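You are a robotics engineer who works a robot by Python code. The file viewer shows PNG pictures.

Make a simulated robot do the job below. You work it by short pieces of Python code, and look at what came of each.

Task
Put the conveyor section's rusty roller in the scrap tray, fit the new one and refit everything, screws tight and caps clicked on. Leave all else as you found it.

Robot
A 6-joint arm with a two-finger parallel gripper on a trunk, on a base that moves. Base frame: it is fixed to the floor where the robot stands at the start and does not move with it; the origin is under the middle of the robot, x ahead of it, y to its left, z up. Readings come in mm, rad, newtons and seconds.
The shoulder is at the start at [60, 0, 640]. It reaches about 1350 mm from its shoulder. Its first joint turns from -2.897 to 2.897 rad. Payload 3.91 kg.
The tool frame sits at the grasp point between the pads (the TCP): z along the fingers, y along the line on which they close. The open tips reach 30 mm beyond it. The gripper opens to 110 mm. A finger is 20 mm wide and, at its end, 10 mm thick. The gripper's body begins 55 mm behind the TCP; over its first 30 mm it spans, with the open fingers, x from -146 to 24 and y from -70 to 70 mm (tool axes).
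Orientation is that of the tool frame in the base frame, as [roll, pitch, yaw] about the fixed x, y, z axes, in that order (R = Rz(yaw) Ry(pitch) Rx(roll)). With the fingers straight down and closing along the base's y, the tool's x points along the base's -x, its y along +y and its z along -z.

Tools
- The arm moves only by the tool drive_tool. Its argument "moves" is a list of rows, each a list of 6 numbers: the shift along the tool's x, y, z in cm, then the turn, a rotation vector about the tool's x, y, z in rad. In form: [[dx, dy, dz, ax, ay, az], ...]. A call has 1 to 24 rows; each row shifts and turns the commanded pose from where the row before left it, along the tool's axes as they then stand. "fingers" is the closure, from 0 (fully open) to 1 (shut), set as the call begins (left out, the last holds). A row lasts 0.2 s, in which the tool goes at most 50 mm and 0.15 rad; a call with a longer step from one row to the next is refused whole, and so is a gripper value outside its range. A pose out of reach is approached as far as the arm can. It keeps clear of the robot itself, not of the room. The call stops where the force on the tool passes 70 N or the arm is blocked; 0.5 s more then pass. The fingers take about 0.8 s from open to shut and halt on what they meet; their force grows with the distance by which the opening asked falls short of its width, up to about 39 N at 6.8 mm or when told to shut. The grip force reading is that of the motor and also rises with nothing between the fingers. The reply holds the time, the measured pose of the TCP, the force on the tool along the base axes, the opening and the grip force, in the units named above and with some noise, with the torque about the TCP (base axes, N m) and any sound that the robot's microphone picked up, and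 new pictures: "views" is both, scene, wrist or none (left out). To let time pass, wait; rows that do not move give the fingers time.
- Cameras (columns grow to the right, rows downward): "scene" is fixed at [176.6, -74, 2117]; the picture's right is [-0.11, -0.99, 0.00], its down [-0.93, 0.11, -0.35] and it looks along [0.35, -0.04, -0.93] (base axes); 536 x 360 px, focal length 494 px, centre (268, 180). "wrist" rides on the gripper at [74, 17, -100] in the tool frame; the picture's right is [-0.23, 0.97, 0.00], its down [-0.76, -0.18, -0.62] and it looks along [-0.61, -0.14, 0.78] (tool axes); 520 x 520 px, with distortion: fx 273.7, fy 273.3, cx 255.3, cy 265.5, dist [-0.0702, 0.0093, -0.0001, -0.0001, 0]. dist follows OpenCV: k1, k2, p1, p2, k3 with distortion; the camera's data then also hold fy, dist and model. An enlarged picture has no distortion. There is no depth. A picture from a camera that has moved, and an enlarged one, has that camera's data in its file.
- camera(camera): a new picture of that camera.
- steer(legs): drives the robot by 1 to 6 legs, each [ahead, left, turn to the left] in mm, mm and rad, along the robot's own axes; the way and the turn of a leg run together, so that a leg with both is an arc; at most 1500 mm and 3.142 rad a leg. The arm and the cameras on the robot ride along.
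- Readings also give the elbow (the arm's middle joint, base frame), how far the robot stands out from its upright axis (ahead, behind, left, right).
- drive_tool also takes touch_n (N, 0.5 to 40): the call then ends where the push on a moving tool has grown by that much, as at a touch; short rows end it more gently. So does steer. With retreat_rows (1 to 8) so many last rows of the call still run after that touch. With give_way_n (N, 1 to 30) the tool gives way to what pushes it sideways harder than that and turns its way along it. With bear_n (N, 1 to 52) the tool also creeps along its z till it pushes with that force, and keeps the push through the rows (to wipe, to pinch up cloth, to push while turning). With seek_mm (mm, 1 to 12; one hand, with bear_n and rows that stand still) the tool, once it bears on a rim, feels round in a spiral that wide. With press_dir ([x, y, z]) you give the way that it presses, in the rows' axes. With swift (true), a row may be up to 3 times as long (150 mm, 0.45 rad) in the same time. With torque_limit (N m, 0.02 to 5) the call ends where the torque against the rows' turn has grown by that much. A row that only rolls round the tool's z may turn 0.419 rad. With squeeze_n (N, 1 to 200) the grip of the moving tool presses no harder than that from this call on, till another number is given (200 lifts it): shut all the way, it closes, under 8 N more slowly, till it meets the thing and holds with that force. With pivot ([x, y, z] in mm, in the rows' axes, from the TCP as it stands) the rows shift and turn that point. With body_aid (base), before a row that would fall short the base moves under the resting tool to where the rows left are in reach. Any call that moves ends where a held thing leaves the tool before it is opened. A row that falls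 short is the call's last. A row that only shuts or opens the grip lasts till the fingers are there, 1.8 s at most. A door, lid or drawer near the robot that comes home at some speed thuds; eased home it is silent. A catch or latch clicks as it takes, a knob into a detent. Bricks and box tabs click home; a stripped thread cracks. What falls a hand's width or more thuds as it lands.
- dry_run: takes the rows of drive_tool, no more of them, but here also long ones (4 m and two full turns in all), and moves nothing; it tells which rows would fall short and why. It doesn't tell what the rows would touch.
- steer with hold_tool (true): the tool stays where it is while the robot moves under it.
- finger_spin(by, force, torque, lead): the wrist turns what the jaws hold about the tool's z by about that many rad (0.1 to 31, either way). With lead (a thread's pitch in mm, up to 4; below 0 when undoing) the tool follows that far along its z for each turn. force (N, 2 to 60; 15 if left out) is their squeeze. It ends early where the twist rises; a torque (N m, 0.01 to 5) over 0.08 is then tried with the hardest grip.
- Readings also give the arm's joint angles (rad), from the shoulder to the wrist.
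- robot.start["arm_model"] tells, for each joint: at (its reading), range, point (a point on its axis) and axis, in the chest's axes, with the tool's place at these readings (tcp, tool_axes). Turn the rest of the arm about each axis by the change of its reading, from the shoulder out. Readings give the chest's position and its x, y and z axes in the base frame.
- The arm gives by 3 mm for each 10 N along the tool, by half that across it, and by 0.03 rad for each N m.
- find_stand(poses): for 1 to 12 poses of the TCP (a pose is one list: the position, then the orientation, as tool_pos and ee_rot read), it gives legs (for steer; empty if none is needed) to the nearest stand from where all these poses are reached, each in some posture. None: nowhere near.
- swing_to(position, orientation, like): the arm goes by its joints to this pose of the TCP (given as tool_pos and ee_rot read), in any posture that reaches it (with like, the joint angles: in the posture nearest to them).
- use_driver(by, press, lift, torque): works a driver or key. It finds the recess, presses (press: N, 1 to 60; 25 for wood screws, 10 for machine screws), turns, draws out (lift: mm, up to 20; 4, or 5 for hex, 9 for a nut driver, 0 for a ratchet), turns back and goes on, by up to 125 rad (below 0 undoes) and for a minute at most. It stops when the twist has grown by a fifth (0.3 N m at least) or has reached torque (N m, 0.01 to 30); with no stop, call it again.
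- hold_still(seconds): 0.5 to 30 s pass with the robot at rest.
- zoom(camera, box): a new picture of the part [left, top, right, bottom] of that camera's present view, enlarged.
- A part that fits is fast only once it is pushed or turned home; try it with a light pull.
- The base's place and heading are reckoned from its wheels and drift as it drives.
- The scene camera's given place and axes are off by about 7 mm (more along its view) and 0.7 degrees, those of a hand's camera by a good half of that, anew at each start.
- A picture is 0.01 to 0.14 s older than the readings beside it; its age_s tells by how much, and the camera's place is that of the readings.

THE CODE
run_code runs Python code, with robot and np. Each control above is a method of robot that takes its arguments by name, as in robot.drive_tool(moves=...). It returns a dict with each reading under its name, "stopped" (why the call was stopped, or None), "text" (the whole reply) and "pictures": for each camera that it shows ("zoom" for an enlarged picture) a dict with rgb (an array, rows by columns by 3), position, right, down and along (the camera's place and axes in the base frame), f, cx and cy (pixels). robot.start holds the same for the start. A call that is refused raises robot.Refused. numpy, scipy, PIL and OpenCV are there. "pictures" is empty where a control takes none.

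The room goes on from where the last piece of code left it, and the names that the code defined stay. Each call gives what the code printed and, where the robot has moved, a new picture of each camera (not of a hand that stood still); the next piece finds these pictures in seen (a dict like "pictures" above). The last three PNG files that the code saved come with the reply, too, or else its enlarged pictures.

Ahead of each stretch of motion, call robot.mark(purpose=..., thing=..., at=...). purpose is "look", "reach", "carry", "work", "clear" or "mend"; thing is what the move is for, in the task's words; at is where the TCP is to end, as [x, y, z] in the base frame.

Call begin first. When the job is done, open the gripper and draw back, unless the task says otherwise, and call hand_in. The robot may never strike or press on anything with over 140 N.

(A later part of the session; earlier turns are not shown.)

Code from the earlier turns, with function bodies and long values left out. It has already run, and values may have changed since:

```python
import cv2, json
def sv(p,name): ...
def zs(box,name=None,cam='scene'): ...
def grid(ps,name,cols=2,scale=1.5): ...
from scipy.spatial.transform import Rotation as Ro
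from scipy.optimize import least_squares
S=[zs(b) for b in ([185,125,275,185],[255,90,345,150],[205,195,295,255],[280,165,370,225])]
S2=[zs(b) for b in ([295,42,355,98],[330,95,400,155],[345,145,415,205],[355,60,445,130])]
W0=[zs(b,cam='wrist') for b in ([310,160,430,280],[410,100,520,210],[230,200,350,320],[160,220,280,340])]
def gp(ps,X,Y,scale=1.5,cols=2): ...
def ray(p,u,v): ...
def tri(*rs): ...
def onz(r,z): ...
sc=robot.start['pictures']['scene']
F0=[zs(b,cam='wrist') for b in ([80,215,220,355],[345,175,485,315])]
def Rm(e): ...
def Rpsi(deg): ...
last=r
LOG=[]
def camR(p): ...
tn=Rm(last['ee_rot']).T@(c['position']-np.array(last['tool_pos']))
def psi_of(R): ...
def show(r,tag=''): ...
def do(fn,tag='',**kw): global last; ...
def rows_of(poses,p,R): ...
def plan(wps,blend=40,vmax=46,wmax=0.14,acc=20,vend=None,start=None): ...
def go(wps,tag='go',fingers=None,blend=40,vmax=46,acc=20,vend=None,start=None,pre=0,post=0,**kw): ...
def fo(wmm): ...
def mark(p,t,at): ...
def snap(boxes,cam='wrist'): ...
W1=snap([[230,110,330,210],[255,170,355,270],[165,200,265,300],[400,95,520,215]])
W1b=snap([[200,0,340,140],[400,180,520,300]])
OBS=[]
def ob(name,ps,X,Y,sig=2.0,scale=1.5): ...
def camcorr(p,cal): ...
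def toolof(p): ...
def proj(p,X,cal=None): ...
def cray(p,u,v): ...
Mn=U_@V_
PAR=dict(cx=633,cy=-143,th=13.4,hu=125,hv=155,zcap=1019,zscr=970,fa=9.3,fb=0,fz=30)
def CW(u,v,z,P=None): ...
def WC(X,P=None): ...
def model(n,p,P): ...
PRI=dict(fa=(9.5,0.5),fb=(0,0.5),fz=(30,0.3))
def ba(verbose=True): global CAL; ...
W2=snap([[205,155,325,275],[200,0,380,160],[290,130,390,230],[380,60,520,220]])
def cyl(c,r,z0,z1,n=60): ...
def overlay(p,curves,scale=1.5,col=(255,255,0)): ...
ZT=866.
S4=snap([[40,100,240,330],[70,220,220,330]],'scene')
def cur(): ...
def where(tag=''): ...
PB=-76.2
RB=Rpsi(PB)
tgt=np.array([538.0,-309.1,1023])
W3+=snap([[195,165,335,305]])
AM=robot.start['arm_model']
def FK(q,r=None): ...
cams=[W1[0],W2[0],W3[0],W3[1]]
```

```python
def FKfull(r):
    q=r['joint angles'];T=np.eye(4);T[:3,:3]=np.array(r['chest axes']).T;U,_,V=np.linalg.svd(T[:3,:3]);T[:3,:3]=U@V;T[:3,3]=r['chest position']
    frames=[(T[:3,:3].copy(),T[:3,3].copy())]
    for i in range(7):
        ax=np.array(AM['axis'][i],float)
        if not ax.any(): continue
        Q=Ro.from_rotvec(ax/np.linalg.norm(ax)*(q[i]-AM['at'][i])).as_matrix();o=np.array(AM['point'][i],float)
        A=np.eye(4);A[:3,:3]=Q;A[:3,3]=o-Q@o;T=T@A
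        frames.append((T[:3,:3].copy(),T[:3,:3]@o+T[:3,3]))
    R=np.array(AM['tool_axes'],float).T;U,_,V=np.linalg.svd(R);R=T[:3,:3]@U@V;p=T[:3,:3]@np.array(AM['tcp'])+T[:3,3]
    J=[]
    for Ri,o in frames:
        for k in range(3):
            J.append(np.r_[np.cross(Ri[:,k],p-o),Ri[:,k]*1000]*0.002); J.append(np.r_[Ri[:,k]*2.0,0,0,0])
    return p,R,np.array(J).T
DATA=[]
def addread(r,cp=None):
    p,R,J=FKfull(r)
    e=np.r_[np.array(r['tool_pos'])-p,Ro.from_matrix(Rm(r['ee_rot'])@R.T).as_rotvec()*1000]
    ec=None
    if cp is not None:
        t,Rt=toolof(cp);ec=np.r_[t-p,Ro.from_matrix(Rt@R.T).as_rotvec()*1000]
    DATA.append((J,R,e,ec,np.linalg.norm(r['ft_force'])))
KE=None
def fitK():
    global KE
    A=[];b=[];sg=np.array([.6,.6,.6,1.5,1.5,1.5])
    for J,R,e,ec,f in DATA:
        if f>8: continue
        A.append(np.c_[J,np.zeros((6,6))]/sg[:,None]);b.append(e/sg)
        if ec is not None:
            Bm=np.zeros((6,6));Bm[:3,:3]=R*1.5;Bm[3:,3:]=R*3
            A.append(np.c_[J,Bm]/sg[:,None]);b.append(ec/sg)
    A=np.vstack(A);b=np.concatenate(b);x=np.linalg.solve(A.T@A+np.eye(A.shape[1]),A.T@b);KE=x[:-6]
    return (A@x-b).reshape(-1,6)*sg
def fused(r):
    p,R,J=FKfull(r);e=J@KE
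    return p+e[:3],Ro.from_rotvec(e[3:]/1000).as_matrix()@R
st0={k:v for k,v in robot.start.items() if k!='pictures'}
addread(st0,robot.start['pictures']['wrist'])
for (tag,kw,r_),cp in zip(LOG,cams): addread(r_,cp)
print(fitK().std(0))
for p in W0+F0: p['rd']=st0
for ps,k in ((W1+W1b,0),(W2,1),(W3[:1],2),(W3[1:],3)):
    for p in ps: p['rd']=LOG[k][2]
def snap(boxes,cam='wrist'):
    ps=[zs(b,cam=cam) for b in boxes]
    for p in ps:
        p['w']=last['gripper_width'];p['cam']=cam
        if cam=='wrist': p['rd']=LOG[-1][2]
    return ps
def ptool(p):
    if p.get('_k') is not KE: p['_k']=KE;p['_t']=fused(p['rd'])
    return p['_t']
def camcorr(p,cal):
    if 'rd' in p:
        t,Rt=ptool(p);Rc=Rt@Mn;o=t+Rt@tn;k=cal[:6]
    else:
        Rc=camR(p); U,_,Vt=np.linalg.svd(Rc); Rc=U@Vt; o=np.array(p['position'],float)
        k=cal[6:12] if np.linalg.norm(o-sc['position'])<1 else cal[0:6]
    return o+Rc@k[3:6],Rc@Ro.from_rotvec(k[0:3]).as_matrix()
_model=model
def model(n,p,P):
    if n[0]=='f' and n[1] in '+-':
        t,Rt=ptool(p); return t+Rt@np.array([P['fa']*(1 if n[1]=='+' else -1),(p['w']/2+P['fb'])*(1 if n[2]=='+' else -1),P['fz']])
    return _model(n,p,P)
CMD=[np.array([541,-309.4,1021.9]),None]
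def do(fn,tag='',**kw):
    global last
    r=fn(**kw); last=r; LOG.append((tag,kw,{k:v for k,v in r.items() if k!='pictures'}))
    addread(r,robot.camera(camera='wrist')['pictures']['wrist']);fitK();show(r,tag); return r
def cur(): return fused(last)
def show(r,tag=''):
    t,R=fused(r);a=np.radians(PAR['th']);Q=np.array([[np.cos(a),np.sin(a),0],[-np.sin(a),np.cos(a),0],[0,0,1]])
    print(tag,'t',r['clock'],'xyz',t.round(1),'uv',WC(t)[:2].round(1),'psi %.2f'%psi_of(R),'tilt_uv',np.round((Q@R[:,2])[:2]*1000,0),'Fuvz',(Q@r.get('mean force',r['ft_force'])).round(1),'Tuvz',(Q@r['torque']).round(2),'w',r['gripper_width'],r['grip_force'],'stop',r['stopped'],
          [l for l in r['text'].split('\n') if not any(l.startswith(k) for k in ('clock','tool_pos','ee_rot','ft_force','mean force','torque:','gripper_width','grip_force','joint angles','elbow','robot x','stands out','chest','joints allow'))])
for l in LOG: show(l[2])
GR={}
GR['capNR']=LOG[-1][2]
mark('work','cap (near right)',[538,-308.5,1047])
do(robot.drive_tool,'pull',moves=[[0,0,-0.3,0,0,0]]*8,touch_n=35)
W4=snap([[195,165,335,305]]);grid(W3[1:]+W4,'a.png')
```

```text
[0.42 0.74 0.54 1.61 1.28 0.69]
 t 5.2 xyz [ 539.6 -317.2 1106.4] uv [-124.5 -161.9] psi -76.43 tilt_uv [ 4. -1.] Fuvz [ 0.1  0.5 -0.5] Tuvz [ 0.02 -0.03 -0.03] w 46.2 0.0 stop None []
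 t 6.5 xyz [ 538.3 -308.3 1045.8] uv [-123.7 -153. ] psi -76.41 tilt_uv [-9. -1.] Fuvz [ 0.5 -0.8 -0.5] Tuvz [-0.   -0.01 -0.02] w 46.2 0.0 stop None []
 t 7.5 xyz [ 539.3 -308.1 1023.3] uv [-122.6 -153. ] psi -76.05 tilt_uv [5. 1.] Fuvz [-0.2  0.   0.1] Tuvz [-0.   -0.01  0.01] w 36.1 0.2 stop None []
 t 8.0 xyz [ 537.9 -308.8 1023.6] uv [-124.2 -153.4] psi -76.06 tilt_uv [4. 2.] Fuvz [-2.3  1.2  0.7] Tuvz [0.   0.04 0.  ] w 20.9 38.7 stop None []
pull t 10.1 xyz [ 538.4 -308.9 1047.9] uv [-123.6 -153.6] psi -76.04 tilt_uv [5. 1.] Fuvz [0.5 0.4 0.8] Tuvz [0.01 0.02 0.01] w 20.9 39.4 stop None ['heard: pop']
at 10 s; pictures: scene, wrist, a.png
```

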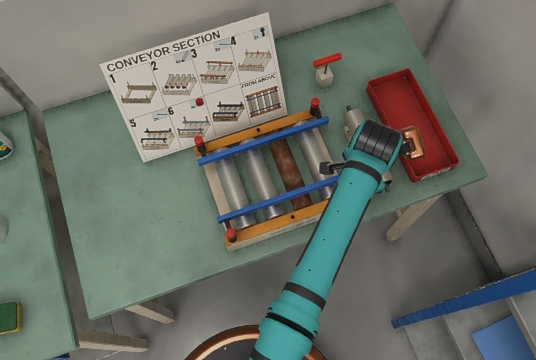

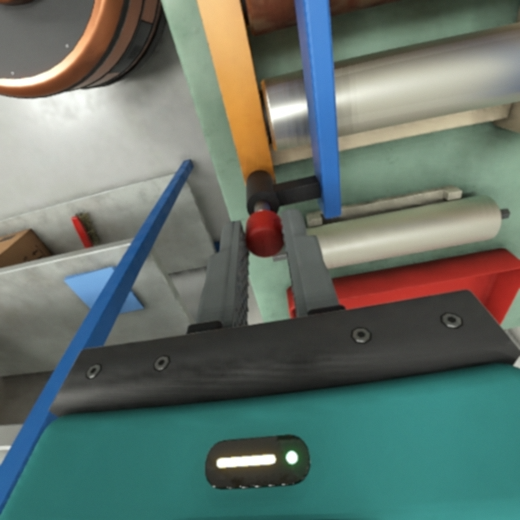

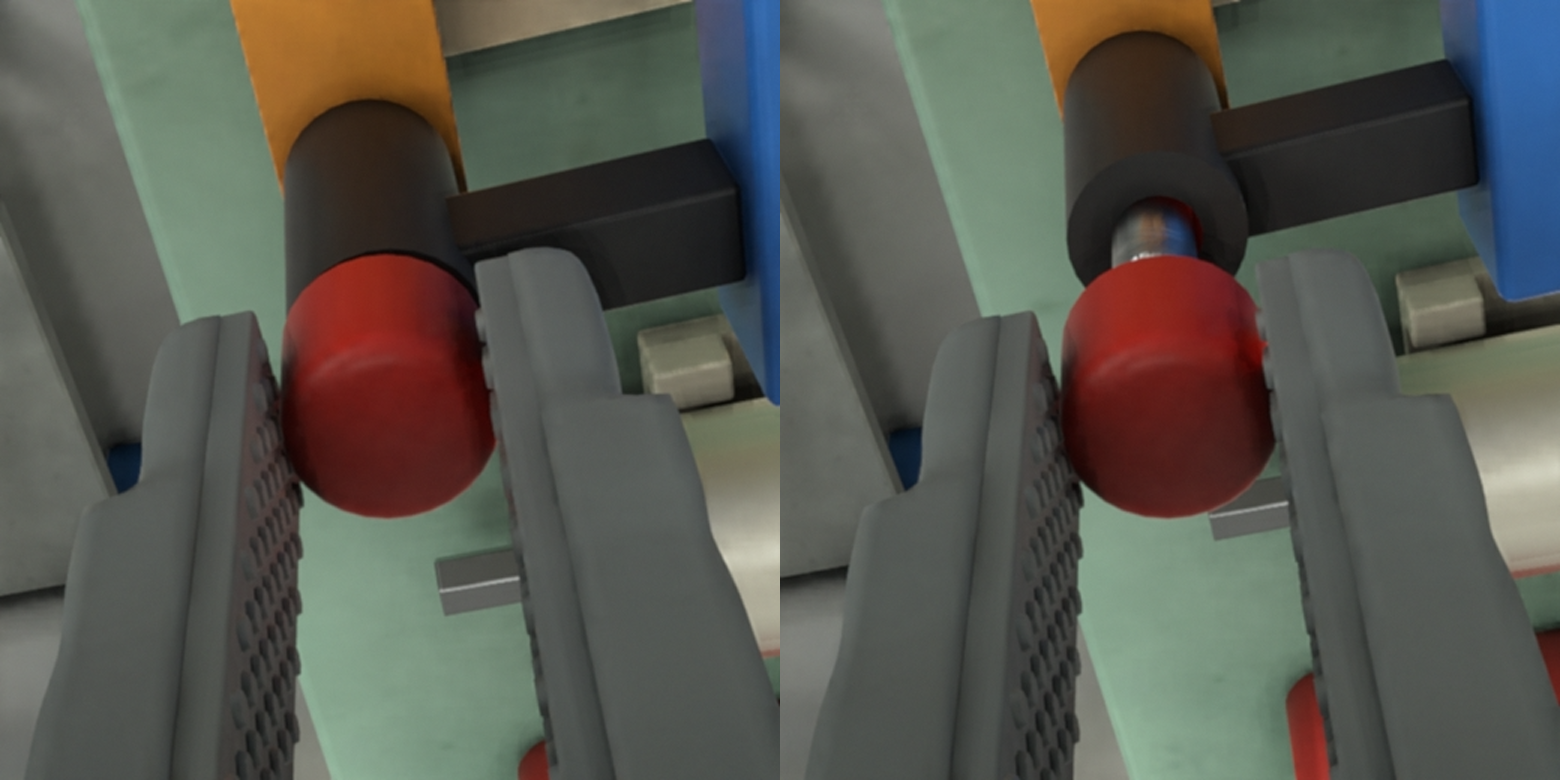

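```python
def adv(C,rows):
    p,R=C
    for w_ in rows:
        p=p+R@(np.array(w_[:3])*10);R=R@Ro.from_rotvec(w_[3:]).as_matrix()
    return [p,R]
CMD=[np.array([431.,-409,1144]),Rpsi(0)]
def err(r=None):
    t,R=fused(r or last);return t-CMD[0],Ro.from_matrix(R@CMD[1].T).as_rotvec()*1000
for tag,kw,r_ in LOG:
    CMD=adv(CMD,kw['moves']);print(tag,CMD[0],err(r_))
_do=do
def do(fn,tag='',**kw):
    global CMD
    e0=err()
    r=_do(fn,tag,**kw)
    if 'moves' in kw and not r['stopped'] and not any(k in kw for k in('bear_n','give_way_n','seek_mm','pivot')): CMD=adv(CMD,kw['moves'])
    elif fn!=robot.hold_still:
        t,R=fused(r);CMD=[t-e0[0],(adv(CMD,kw['moves'])[1] if 'moves' in kw and not np.any(np.array(kw['moves'])[:,3:]) and not any(k in kw for k in('give_way_n','seek_mm')) else Ro.from_rotvec(-e0[1]/1000).as_matrix()@R)]
    e=err();print('    err',e[0].round(1),e[1].round(1));return r
def go(wps,tag='go',fingers=None,blend=40,vmax=46,acc=20,vend=None,pre=0,post=0,**kw):
    b=err()[0]
    wps=[(np.array(w_[0])-b,w_[1]) if isinstance(w_,tuple) else np.array(w_)-b for w_ in wps]
    rows=[[0.]*6]*pre+plan(wps,blend,vmax,0.14,acc,vend,CMD)+[[0.]*6]*post
    if fingers is not None: kw['fingers']=fingers
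    if len(rows)>24: print('rows',len(rows))
    while rows:
        r=do(robot.drive_tool,tag,moves=rows[:24],**kw); rows=rows[24:]
        if r['stopped']: break
    return r
def rel(d,n=1,tag='rel',post=0,**kw):
    v=CMD[1].T@np.array(d,float)/10/n
    return do(robot.drive_tool,tag,moves=[[float(v[0]),float(v[1]),float(v[2]),0,0,0]]*n+[[0.]*6]*post,**kw)
PK={}
pk=CW(12,335,901)
mark('carry','cap (near right)',pk)
t,_=cur()
go([t+[0,0,22],(CW(5,290,1068),RB),pk+[0,0,60],pk+[0,0,9]],blend=[22,60,30],vend=14)
rel([0,0,-16],8,'touch',touch_n=3)
```

```text
go [ 540.92 -317.96 1105.27] (array([-1.24,  0.68,  1.15]), array([ 0.83, -2.49,  2.56]))
go [ 540.18 -309.81 1044.25] (array([-1.86,  1.4 ,  1.46]), array([-0.68,  6.23,  0.15]))
go [ 540.89 -309.43 1022.15] (array([-1.52,  1.28,  1.13]), array([0.52, 0.91, 0.41]))
grip [ 540.89 -309.43 1022.15] (array([-2.97,  0.53,  1.35]), array([1.5 , 2.19, 0.32]))
pull [ 540.75 -309.48 1046.15] (array([-2.31,  0.54,  1.8 ]), array([0.51, 0.9 , 0.6 ]))
go t 14.7 xyz [552.2 198.7 908.9] uv [ 12.9 335.5] psi -76.09 tilt_uv [-3.  3.] Fuvz [ 0.5 -0.5  0.2] Tuvz [ 0.01  0.02 -0.02] w 20.9 39.2 stop None []
    err [-1.6  1.3  0.7] [2.  3.4 1.9]
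touch t 16.9 xyz [552.5 198.2 896.6] uv [ 13.2 335. ] psi -76.15 tilt_uv [-1.  3.] Fuvz [-0.4  0.4  0.6] Tuvz [-0.   -0.05 -0.02] w 20.9 39.3 stop stopped in row 8: the force on the tool changed by as much as was asked; the commanded pose now lies on the row's line, as far along as the tool got ["stopped in row 8: the force on the tool changed by as much as was asked; the commanded pose now lies on the row's line, as far along as the tool got"]
    err [-1.6  1.3  0.7] [2.8 1.9 0.9]
at 17 s; pictures: scene, wrist
```

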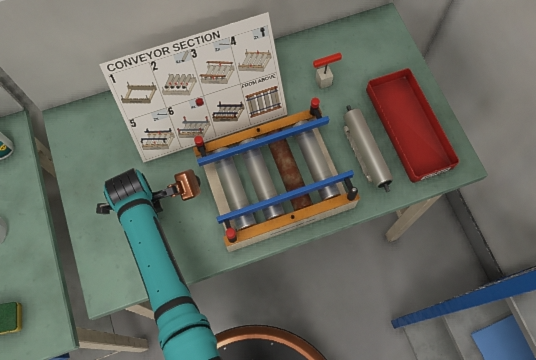

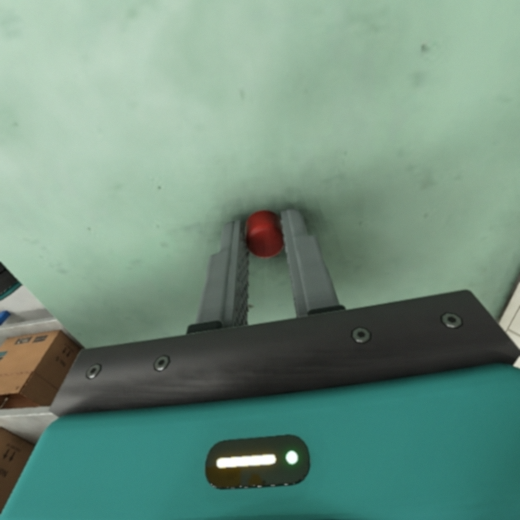

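```python
PK['capNR']=LOG[-1][2]
Wp=snap([[195,165,335,305]])
S5=snap([[280,165,370,225],[255,90,345,150],[185,125,275,185],[205,195,295,255]],'scene')
c=CW(PAR['hu'],-PAR['hv'],1047)
mark('clear','cap (near right)',cur()[0]+[0,0,40])
do(robot.drive_tool,'open',moves=[[0]*6],fingers=fo(38))
mark('reach','cap (far right)',CW(PAR['hu'],-PAR['hv'],1023))
t,_=cur()
go([t+[0,0,60],CW(20,300,1070),c+[0,0,25],c],blend=[30,60,25],vend=14)
W5=snap([[205,155,325,275],[130,0,330,200],[0,120,160,280],[380,170,520,310]]);grid(W5,'a.png')
grid(Wp+S5[:1],'b.png')
```

```text
open t 17.5 xyz [552.  198.5 896.6] uv [ 12.7 335.4] psi -76.10 tilt_uv [-3.  2.] Fuvz [ 0.1 -0.1  0.2] Tuvz [-0.02 -0.    0.01] w 37.6 0.1 stop None []
    err [-2.1  1.6  0.6] [1.6 3.9 1.7]
go t 22.2 xyz [ 778.9 -249.3 1047.6] uv [ 124.1 -154.1] psi -76.09 tilt_uv [-2.  4.] Fuvz [-0.5  1.  -0.6] Tuvz [-0.01  0.02  0.01] w 37.6 0.1 stop None []
    err [-2.   1.2  1.2] [2.9 3.1 1.9]
at 22 s; pictures: scene, wrist, a.png, b.png
```

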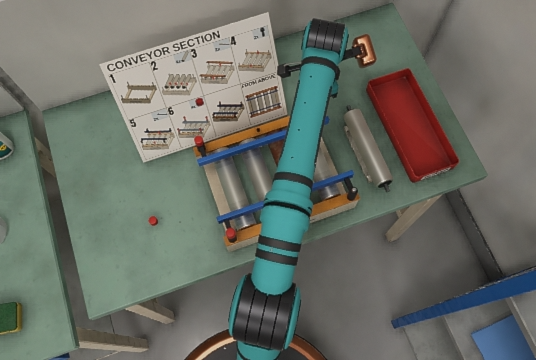

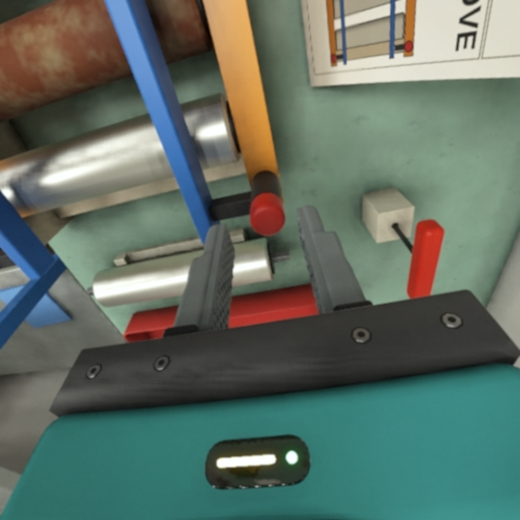

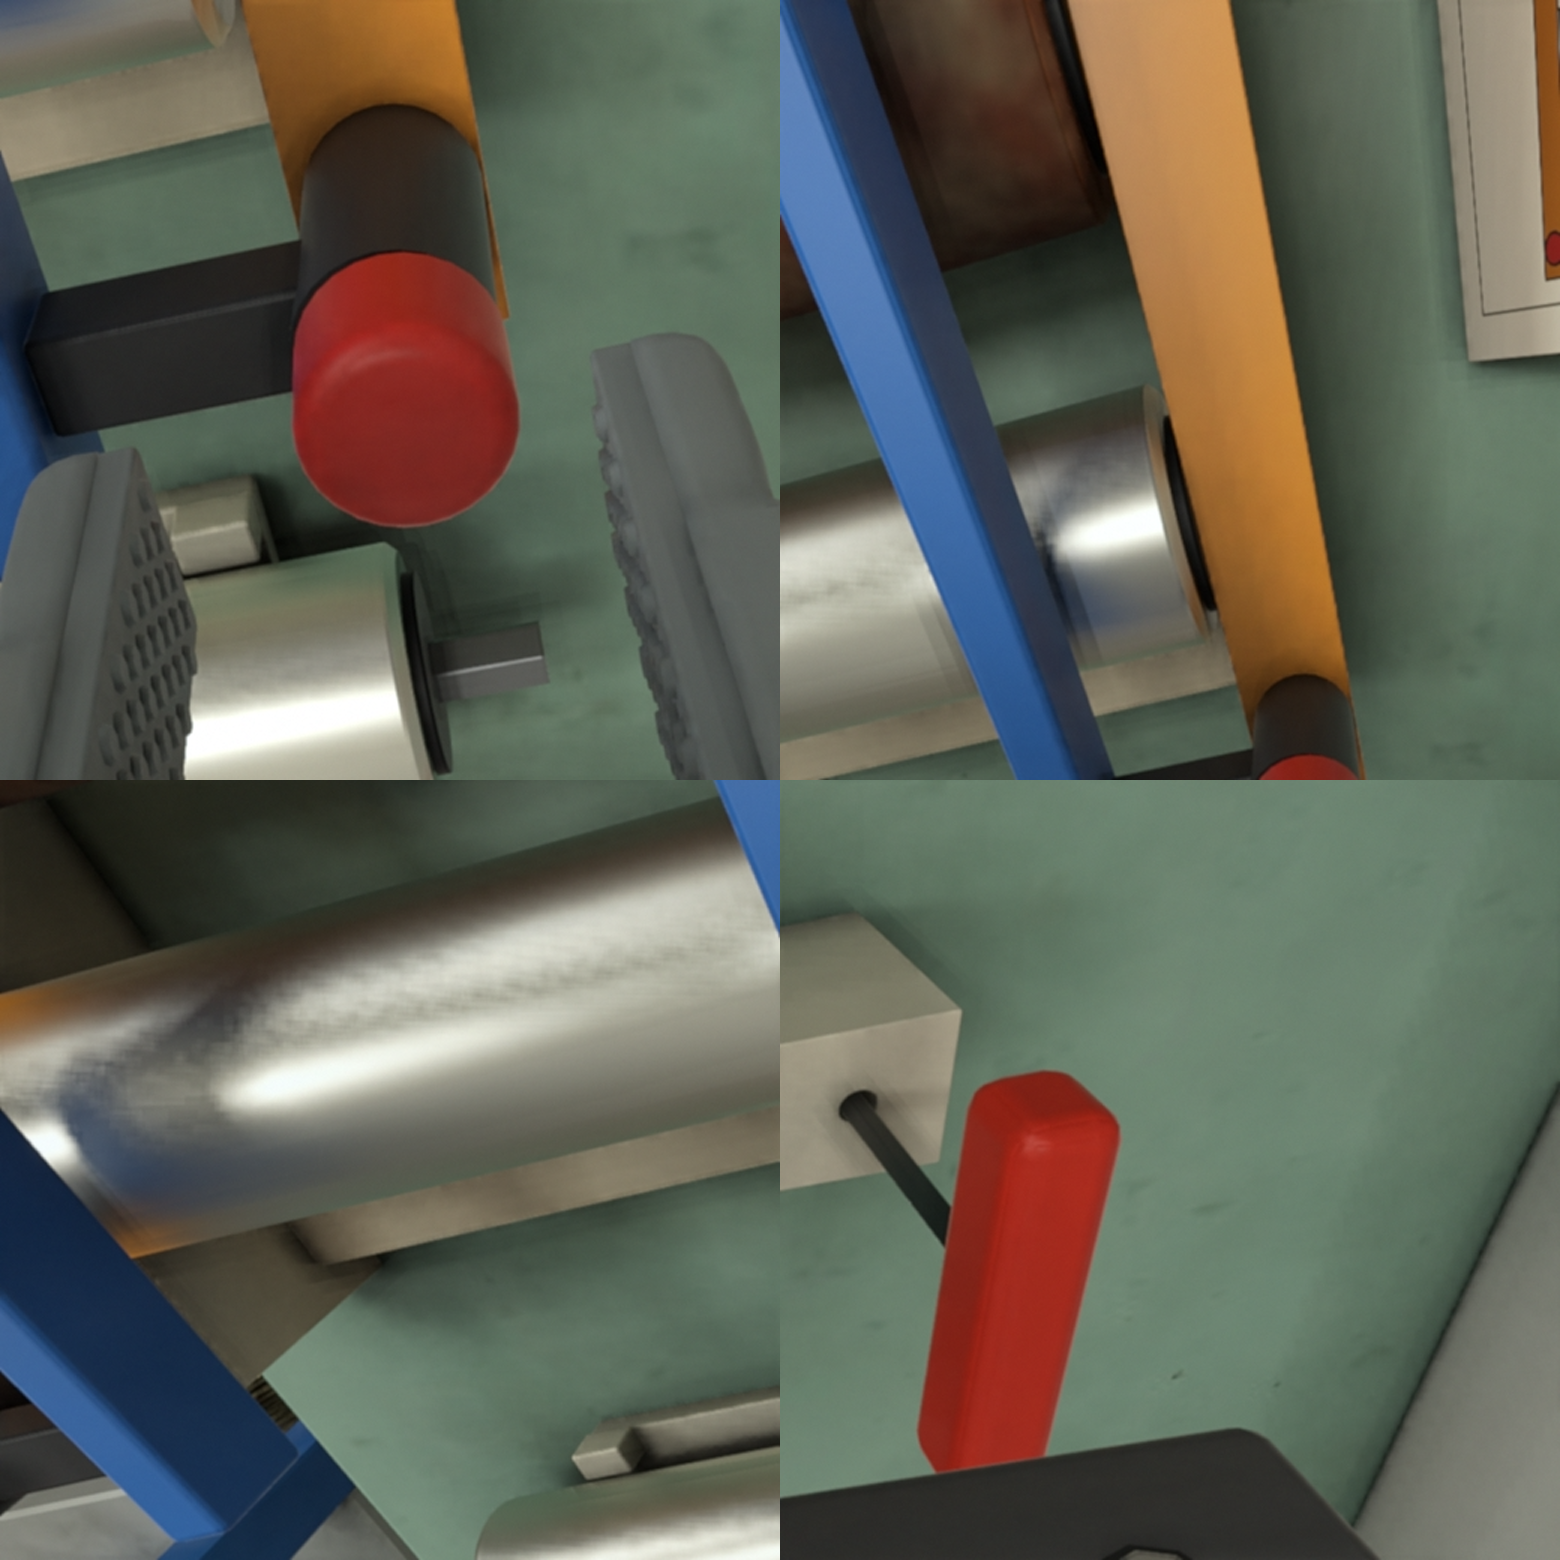

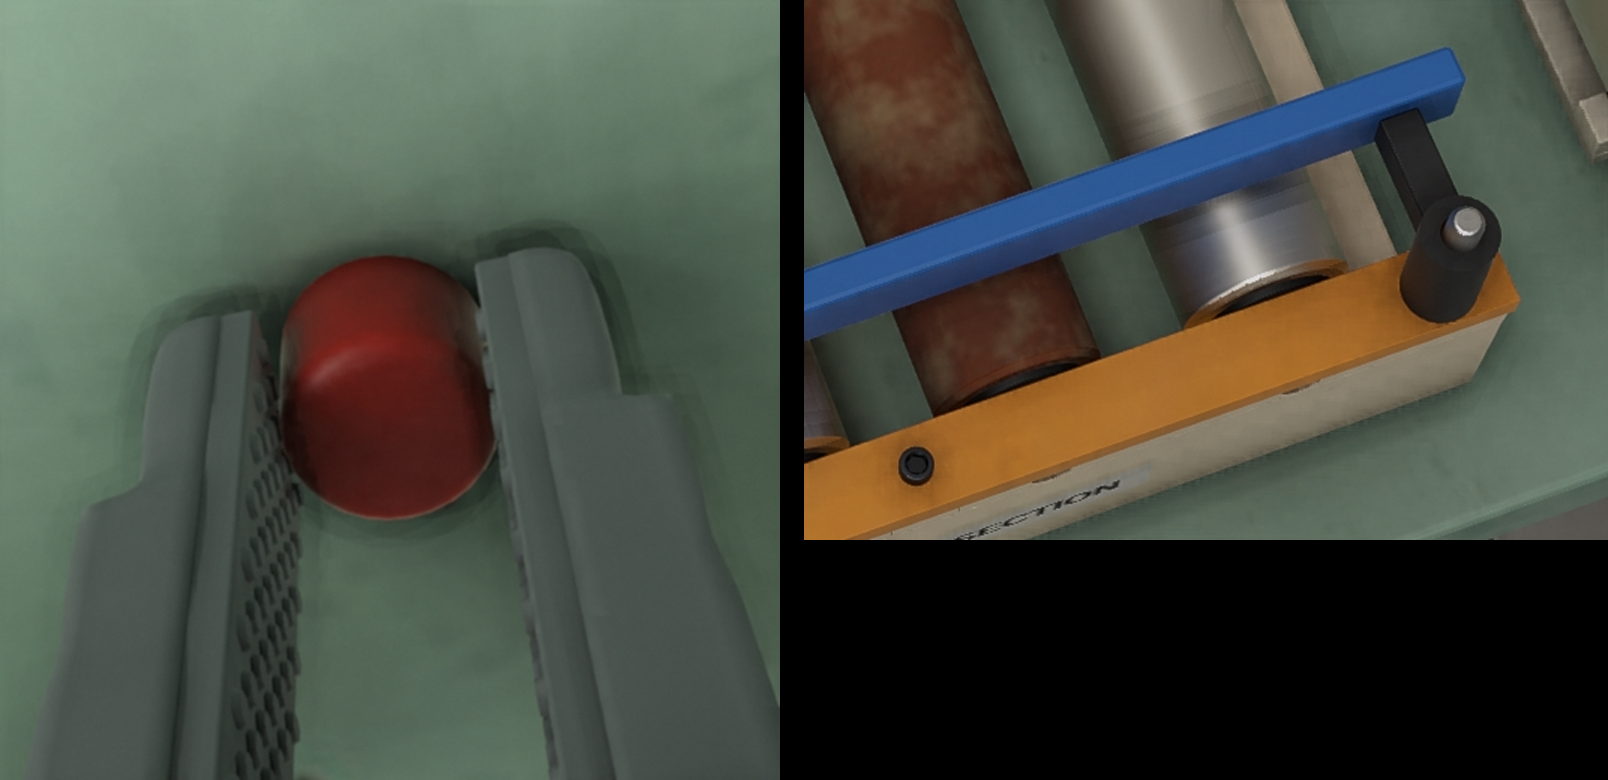

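```python
from scipy.spatial import ConvexHull
def redcont(p,c0,rad):
    a=p['rgb'].astype(float);sc_=(a[...,0]-np.maximum(a[...,1],a[...,2])*1.9)
    m=(cv2.GaussianBlur(sc_,(0,0),0.8)>2).astype(np.uint8)
    m=cv2.morphologyEx(m,cv2.MORPH_OPEN,np.ones((3,3),np.uint8))
    cs,_=cv2.findContours(m,cv2.RETR_EXTERNAL,cv2.CHAIN_APPROX_NONE)
    cs=[c for c in cs if len(c)>30];c=max(cs,key=lambda c:cv2.pointPolygonTest(c,(float(c0[0]),float(c0[1])),True))
    c=c[:,0,:].astype(float);return c[np.linalg.norm(c-c0,axis=1)<rad]
def cappts(c,r=11,h=16):
    a=np.linspace(0,2*np.pi,48,endpoint=False)
    return np.vstack([np.c_[c[0]+rr*np.cos(a),c[1]+rr*np.sin(a),np.full(48,c[2]+dz)] for rr,dz in((r,-h),(r,-2.2),(r-0.6,-0.65),(r-2.2,0))])
def hulld(Q,pts):
    e=ConvexHull(Q).equations;return (pts@e[:,:2].T+e[:,2]).max(1)
def fitcap(p,c,free=False,r=10.9,h=16):
    c=np.array(c,float);c0=proj(p,c-[0,0,7]);s=np.linalg.norm(proj(p,c+[11,0,-7])-c0)
    pts=redcont(p,c0,s*2.2)
    def f(x): return hulld(proj(p,cappts([x[0],x[1],c[2]],*(x[2:4] if free else (r,h)))),pts)+0.5
    sol=least_squares(f,np.r_[c[:2],[r,h] if free else []],loss='cauchy',f_scale=1.0,diff_step=1e-5)
    return np.r_[sol.x[:2],c[2]],sol.x[2:],np.median(np.abs(sol.fun))
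def capw(n,z=None): return CW(PAR['hu']*(1 if n[3]=='F' else -1),PAR['hv']*(1 if n[4]=='L' else -1),z or PAR['zcap'])
CAPV=[('capNR',W1[0]),('capNR',W2[0]),('capNR',W3[0]),('capNR',W0[0]),('capFR',W5[0]),('capNR',S[3]),('capFR',S[1]),('capFL',S[0]),('capNL',S[2])]
for n,p in CAPV:
    c,rh,e=fitcap(p,capw(n),True);print(n,WC(c),rh,e)
def recap():
    OBS[:]=[o for o in OBS if o[0][:3]!='cap']
    for n,p in CAPV:
        c,rh,e=fitcap(p,capw(n));u,v=proj(p,c);OBS.append((n,p,u,v,1.5 if 'rd' in p else 0.7))
recap()
OBS[:]=[o for o in OBS if o[0] not in('armNR','botFRi')]
ob('axF',W5,544,653,3);ob('f++',W5,592,352,2.5);ob('f+-',W5,136,447,2.5);ob('f--',W5,196,640,3);ob('f++',W3,556,244,2.5);ob('f+-',W3,179,326,2.5)
ob('sheetBR',W5,1470,360);ob('sheetBR',S,1094,221);ob('barFRo',W5,509,317);ob('barFRo',S,1378,150,4)
ob('khole',W5,858,1104);ob('khole',S2,403,298);ob('kb1',W5,961,1010);ob('kb1',S2,323,266);ob('kb2',W5,939,1161);ob('kb2',S2,436,231)
ba();recap();ba(False)
K1=snap([[350,175,460,305]]);grid(K1,'a.png')
print(WC(fitcap(W5[0],capw('capFR'))[0]),WC(cur()[0]))
```

```text
capNR [-123.15 -155.22 1004.9 ] [10.69 19.08] 0.4808210160158737
capNR [-123.13 -153.46 1004.9 ] [10.5  18.95] 0.5417047720787878
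capNR [-123.53 -153.83 1004.9 ] [10.36 19.2 ] 0.5575346657373821
capNR [-119.91 -156.12 1004.9 ] [ 7.34 25.94] 1.1327000058166021
capFR [ 126.32 -155.93 1004.9 ] [10.67 18.43] 0.4719877412541962
capNR [-123.83 -153.83 1004.9 ] [10.73 19.33] 0.29416632390444875
capFR [ 124.94 -154.14 1004.9 ] [10.45 20.26] 0.30976623895747935
capFL [ 124.55  154.34 1004.9 ] [10.44 20.48] 0.27075709705330553
capNL [-123.81  154.44 1004.9 ] [10.56 20.03] 0.44107348847390426
wrist [ 8.83 -1.34  2.98] [-6.   -1.48 -6.06] sd [2.64 1.96 1.96] [0.36 0.46 1.05]
scene [-11.14 -11.17  -0.44] [1.63 0.85 6.82]
{'cx': (623.71, 0.28), 'cy': (-130.02, 0.54), 'th': (13.59, 0.07), 'hu': (124.81, 0.12), 'hv': (154.98, 0.34), 'zcap': (1002.34, 0.85), 'zscr': (946.95, 1.3), 'fa': (9.61, 0.17), 'fb': (0.99, 0.23), 'fz': (30.01, 0.3)}
armNR2 [ -84.07 -162.33  971.46]
axF [ 132.58 -262.85  894.89]
axN [-132.9  -264.93  891.22]
barFRo [ 136.73 -175.54  939.23]
barNRi [-113.11 -174.67  940.81]
barNRo [-136.01 -174.86  940.77]
botNR [-135.67 -174.7   861.91]
crF [  85.89 -235.12  875.27]
gFR [  78.21 -173.6   983.41]
gNR [ -77.64 -174.84  979.59]
kb1 [ 262.99 -222.21  908.25]
kb2 [ 263.03 -257.8   908.04]
khole [ 245.79 -240.54  906.77]
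sheetBR [ 180.49 -103.59  863.95]
big res [('f-+', 22, [1.1, 3.3]), ('capNR', 35, [-0.3, 3.8]), ('f--', 46, [0.6, -9.9])] rms 0.5604829490346008
wrist [ 8.31 -1.19  2.88] [-6.02 -1.56 -6.1 ] sd [2.67 1.98 1.96] [0.36 0.47 1.04]
scene [-10.9  -11.39  -0.57] [2.03 1.16 6.77]
{'cx': (623.64, 0.28), 'cy': (-130.12, 0.54), 'th': (13.6, 0.07), 'hu': (124.87, 0.12), 'hv': (154.97, 0.33), 'zcap': (1002.61, 0.86), 'zscr': (947.15, 1.29), 'fa': (9.62, 0.17), 'fb': (0.99, 0.23), 'fz': (30.01, 0.3)}
big res [('f-+', 22, [1.0, 3.4]), ('f--', 37, [0.6, -9.9]), ('capNR', 51, [-0.2, 3.9])] rms 0.5671945662217885
[ 124.83 -155.05 1002.61] [ 122.9  -152.34 1047.62]
at 22 s; pictures: a.png
```

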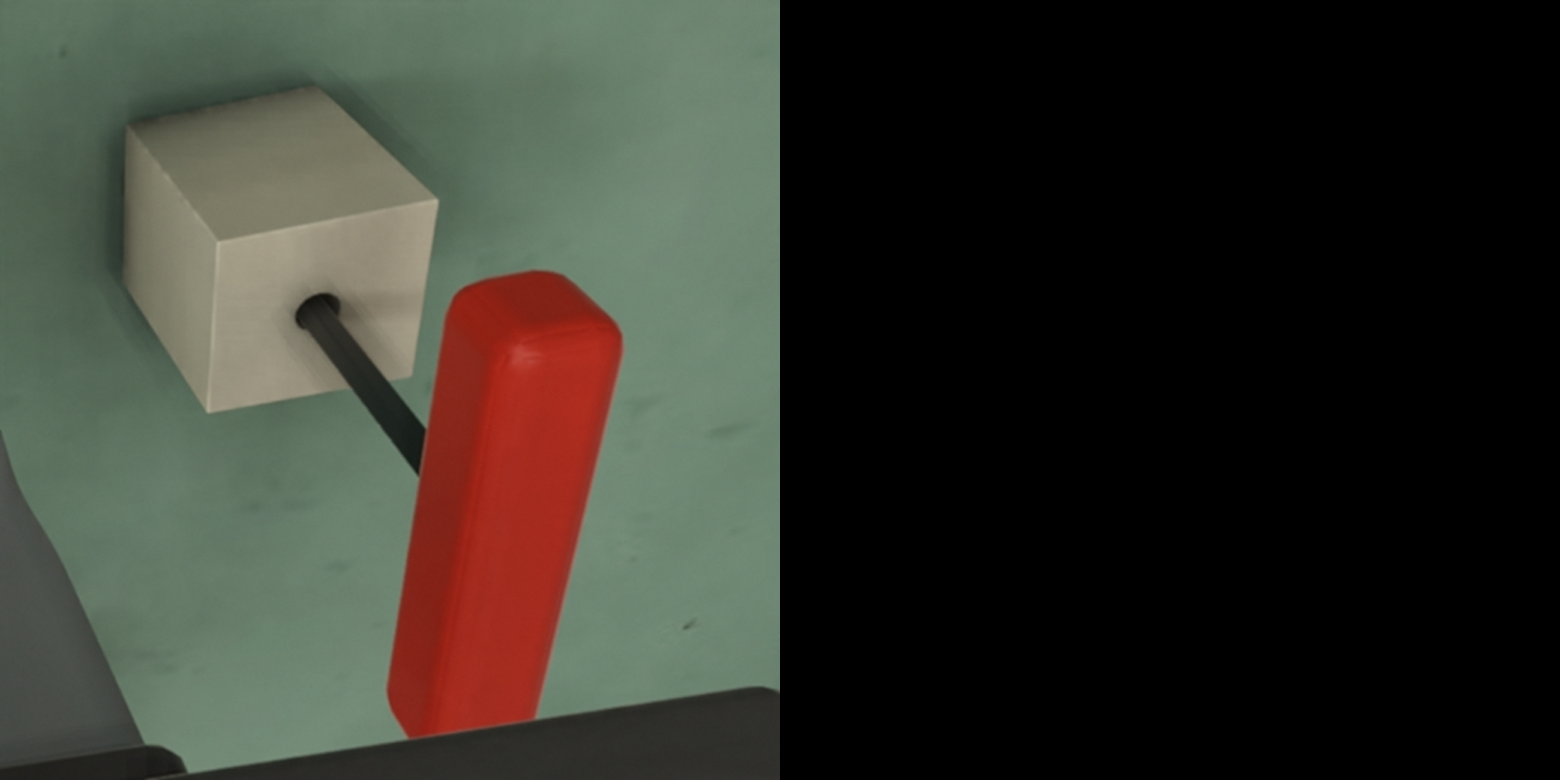

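```python
OBS[:]=[o for o in OBS if not(o[0]=='f--' and o[1] is W5[0]) and o[0]!='armNR2']
fitcap.__defaults__=(False,10.7,18.3)
PRI.update(hu=(125,0.1),hv=(155,0.1))
recap();ba(False)
PB=PAR['th']-90;RB=Rpsi(PB)
CN={'capNR':'cap (near right)','capFR':'cap (far right)','capFL':'cap (far left)','capNL':'cap (near left)'}
INH={'capNR':Wp[0]}
def capoff(n,pv,slot):
    c=fitcap(pv,capw(n))[0];print('cap',WC(c));tgt=np.r_[c[:2],1022.5]
    mark('reach',CN[n],tgt)
    go([(tgt,RB)],vend=8,acc=12)
    r=do(robot.drive_tool,'grip',moves=[[0]*6],fingers=1.0);GR[n]=LOG[-1][2]
    assert 19<r['gripper_width']<23
    mark('work',CN[n],tgt+[0,0,18])
    r=rel([0,0,18],6,'pull',touch_n=35)
    assert not r['stopped'] and r['gripper_width']>19
    pk=CW(12,slot,895.5);mark('carry',CN[n],pk);t,_=cur()
    mid=CW(WC(t)[0]*0.25+9,max(slot-45,290),1070)
    go([t+[0,0,30],(mid,RB),pk+[0,0,60],pk+[0,0,6]],blend=[22,60,30],vend=14)
    r=rel([0,0,-12],6,'touch',touch_n=3);assert r['stopped']
    PK[n]=LOG[-1][2];INH[n]=snap([[195,165,335,305]])[0]
    mark('clear',CN[n],cur()[0]+[0,0,40])
    do(robot.drive_tool,'open',moves=[[0]*6],fingers=fo(38))
def tocap(n):
    c=capw(n,1047);mark('reach',CN[n],capw(n,1022.5));t,_=cur()
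    go([t+[0,0,60],CW(12+WC(c)[0]*0.15,max(WC(t)[1]-35,300),1072),(c+[0,0,25],RB),c],blend=[30,60,25],vend=14)
    p=snap([[205,155,325,275]])[0];CAPV.append((n,p));return p
capoff('capFR',W5[0],371)
pv=tocap('capFL')
W6=[pv]+snap([[130,0,330,200],[170,230,290,330],[0,120,200,320]]);grid(W6,'a.png')
```

```text
wrist [ 7.1  -0.31  1.4 ] [-6.1  -1.68 -6.04] sd [2.84 2.15 2.  ] [0.39 0.49 1.05]
scene [ -9.65 -10.72  -1.55] [1.09 2.98 7.02]
{'cx': (623.51, 0.32), 'cy': (-129.92, 0.44), 'th': (13.64, 0.08), 'hu': (124.9, 0.11), 'hv': (155.0, 0.1), 'zcap': (1002.84, 0.94), 'zscr': (947.0, 1.29), 'fa': (9.55, 0.19), 'fb': (0.96, 0.23), 'fz': (30.01, 0.3)}
big res [('capNR', 48, [-0.6, 2.6])] rms 0.48577021513858193
cap [ 124.66 -155.11 1002.84]
go t 23.1 xyz [ 781.4 -251.8 1021.9] uv [ 124.7 -155.6] psi -76.10 tilt_uv [-3.  4.] Fuvz [ 0.2  0.1 -0.1] Tuvz [0.01 0.02 0.02] w 37.6 0.0 stop None []
    err [-1.8  0.6  0.7] [3.3 4.2 4.4]
grip t 23.9 xyz [ 782.1 -250.5 1021.6] uv [ 125.6 -154.6] psi -76.51 tilt_uv [-6.  6.] Fuvz [ 1.  -0.   0.2] Tuvz [-0.01  0.    0.04] w 21.0 38.9 stop None []
    err [-1.1  1.9  0.3] [ 4.1  7.  -2.6]
pull t 25.7 xyz [ 781.2 -251.9 1038.5] uv [ 124.4 -155.7] psi -76.61 tilt_uv [-6.  7.] Fuvz [ 0.6 -0.1  0.6] Tuvz [-0.   -0.01 -0.01] w 21.0 38.9 stop None ['heard: pop']
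    err [-2.   0.5 -0.8] [ 5.2  7.2 -4.4]
go t 30.5 xyz [548.  233.3 902.2] uv [ 12.3 370.8] psi -76.54 tilt_uv [-3.  4.] Fuvz [ 0.8 -0.3  0. ] Tuvz [-0.   -0.01  0.03] w 21.0 38.2 stop None []
    err [-1.7  0.4 -0. ] [ 3.7  3.6 -3.2]
touch t 32.2 xyz [547.5 234.4 895.1] uv [ 12.1 372. ] psi -76.54 tilt_uv [-5.  4.] Fuvz [-1.3 -0.3  1.1] Tuvz [-0.02 -0.01  0.  ] w 21.0 38.6 stop stopped in row 6: the force on the tool changed by as much as was asked; the commanded pose now lies on the row's line, as far along as the tool got ["stopped in row 6: the force on the tool changed by as much as was asked; the commanded pose now lies on the row's line, as far along as the tool got"]
    err [-1.7  0.4 -0. ] [ 2.7  5.9 -3.3]
open t 32.7 xyz [547.9 233.6 895.3] uv [ 12.3 371.1] psi -76.64 tilt_uv [-5.  4.] Fuvz [-0.1  0.1  0.2] Tuvz [-0.01  0.    0.01] w 37.9 0.1 stop None []
    err [-1.3 -0.4  0.2] [ 2.6  5.8 -5. ]
go t 35.4 xyz [ 708.7   51.1 1048. ] uv [125.5 155.9] psi -76.53 tilt_uv [-0. -2.] Fuvz [ 0.1 -1.2  0.1] Tuvz [-0.02 -0.01 -0.01] w 37.9 0.0 stop None []
    err [-0.9  0.5  1.1] [-2.4 -0.4 -3. ]
at 35 s; pictures: scene, wrist, a.png
```

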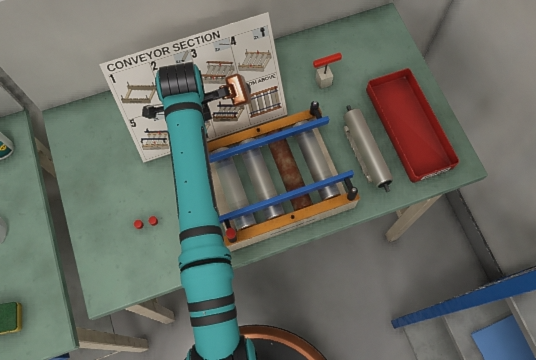

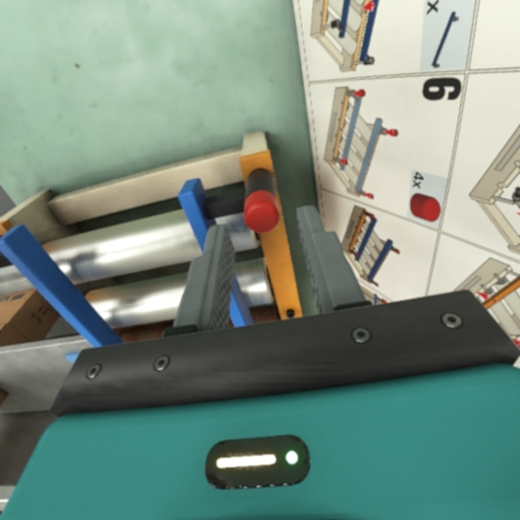

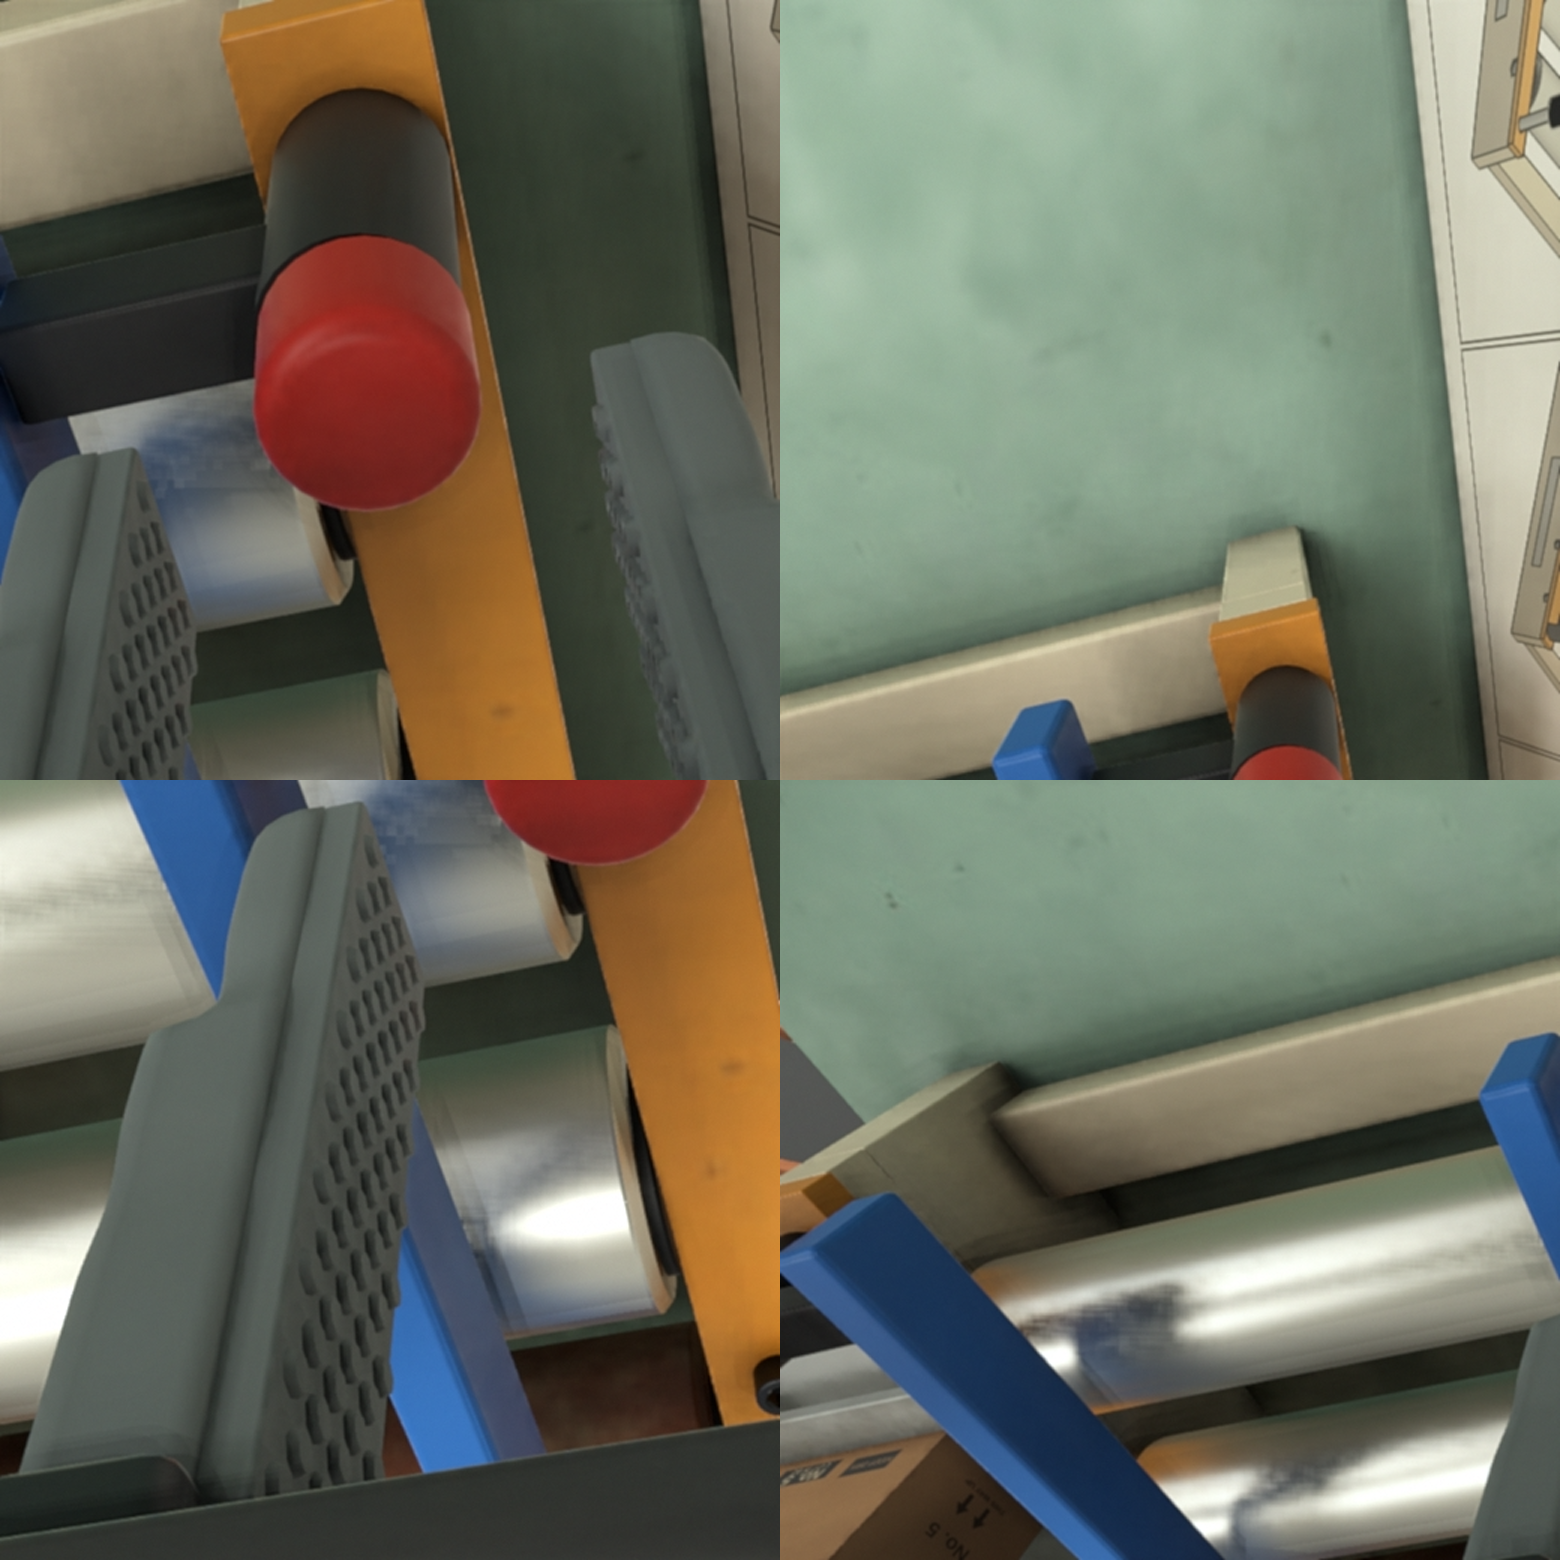

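```python
W6b=snap([[260,285,320,345]])
ob('barFLi',W6,222,44);ob('barFLi',S,98,275);ob('barFLo',W6,1317,610);ob('barFLo',S,73,204)
recap();ba()
capoff('capFL',pv,407)
pv=tocap('capNL')
W7=[pv]+snap([[210,100,370,260],[240,265,320,345],[380,80,520,280]]);grid(W7,'a.png');grid(W6b,'b.png')
```

```text
wrist [ 7.72 -1.34  1.  ] [-5.95 -1.57 -6.2 ] sd [2.65 2.05 1.97] [0.38 0.47 1.04]
scene [-10.48 -10.33  -3.57] [0.74 2.32 6.48]
{'cx': (623.13, 0.17), 'cy': (-129.96, 0.41), 'th': (13.76, 0.04), 'hu': (124.86, 0.11), 'hv': (155.04, 0.09), 'zcap': (1003.0, 0.86), 'zscr': (947.17, 1.26), 'fa': (9.57, 0.19), 'fb': (1.0, 0.23), 'fz': (30.01, 0.3)}
axF [ 132.25 -263.6   895.4 ]
axN [-133.06 -264.85  892.1 ]
barFLi [113.17 174.35 941.44]
barFLo [136.82 174.95 941.22]
barFRo [ 136.58 -176.1   940.36]
barNRi [-113.2  -174.71  941.61]
barNRo [-136.34 -174.75  941.79]
botNR [-136.06 -174.68  863.34]
crF [  85.59 -235.52  875.52]
gFR [  78.25 -174.03  983.24]
gNR [ -77.66 -174.84  980.02]
kb1 [ 261.24 -221.55  911.55]
kb2 [ 261.68 -257.32  910.59]
khole [ 244.5  -240.07  909.46]
sheetBR [ 180.52 -104.54  863.51]
big res [('gNR', 5, [0.7, -4.1]), ('f-+', 22, [0.9, 3.4]), ('axF', 28, [-0.1, 5.3]), ('capNR', 52, [-0.8, 3.4]), ('capFR', 55, [1.2, -4.4])] rms 0.54588879662188
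cap [ 124.83  155.12 1003.  ]
go t 36.3 xyz [ 706.4   49.9 1022.2] uv [123.6 154.9] psi -76.57 tilt_uv [-2. -2.] Fuvz [ 1.  -0.2  0.6] Tuvz [ 0.    0.   -0.01] w 37.9 0.1 stop None []
    err [-2.   0.   0.8] [-2.7  1.6 -3.8]
grip t 36.8 xyz [ 708.5   50.  1022.4] uv [125.8 154.5] psi -76.57 tilt_uv [-1. -2.] Fuvz [ 1.  -0.3  0.8] Tuvz [0.02 0.   0.  ] w 20.7 38.9 stop None []
    err [0.1 0.2 1. ] [-2.7  0.8 -3.8]
pull t 38.5 xyz [ 707.2   49.9 1039.2] uv [124.4 154.7] psi -76.58 tilt_uv [-3. -2.] Fuvz [ 0.5 -0.4  0.1] Tuvz [-0.01  0.   -0.04] w 20.7 38.9 stop None ['heard: pop']
    err [-1.3  0.  -0.2] [-3.1  2.4 -3.9]
go t 41.5 xyz [538.4 268.5 901.9] uv [ 12.5 407.1] psi -76.52 tilt_uv [-3. -3.] Fuvz [-0.2 -0.4 -0.7] Tuvz [-0.01 -0.01  0.03] w 20.7 39.2 stop None []
    err [-0.8  0.3  0.2] [-3.7  1.7 -2.9]
touch t 43.2 xyz [537.4 267.9 896.6] uv [ 11.4 406.8] psi -76.53 tilt_uv [-2. -3.] Fuvz [1.9 0.5 0.3] Tuvz [ 0.04  0.01 -0.01] w 20.7 38.9 stop stopped in row 6: the force on the tool changed by as much as was asked; the commanded pose now lies on the row's line, as far along as the tool got ["stopped in row 6: the force on the tool changed by as much as was asked; the commanded pose now lies on the row's line, as far along as the tool got"]
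    err [-0.8  0.3  0.2] [-3.2  0.8 -3. ]
open t 43.7 xyz [537.3 269.  895.5] uv [ 11.5 407.9] psi -76.53 tilt_uv [-3. -4.] Fuvz [ 0.4 -0.2  0.5] Tuvz [-0.    0.03 -0.01] w 37.9 0.1 stop None []
    err [-1.   1.4 -0.9] [-4.4  2.5 -3.1]
go t 46.6 xyz [ 465.7  -10.1 1047.7] uv [-124.4  153.9] psi -76.54 tilt_uv [-3. -2.] Fuvz [ 0.8  0.1 -1.2] Tuvz [ 0.03  0.02 -0.02] w 37.9 0.1 stop None []
    err [-0.3  0.3 -0.2] [-2.9  2.7 -3.3]
at 47 s; pictures: scene, wrist, a.png, b.png
```

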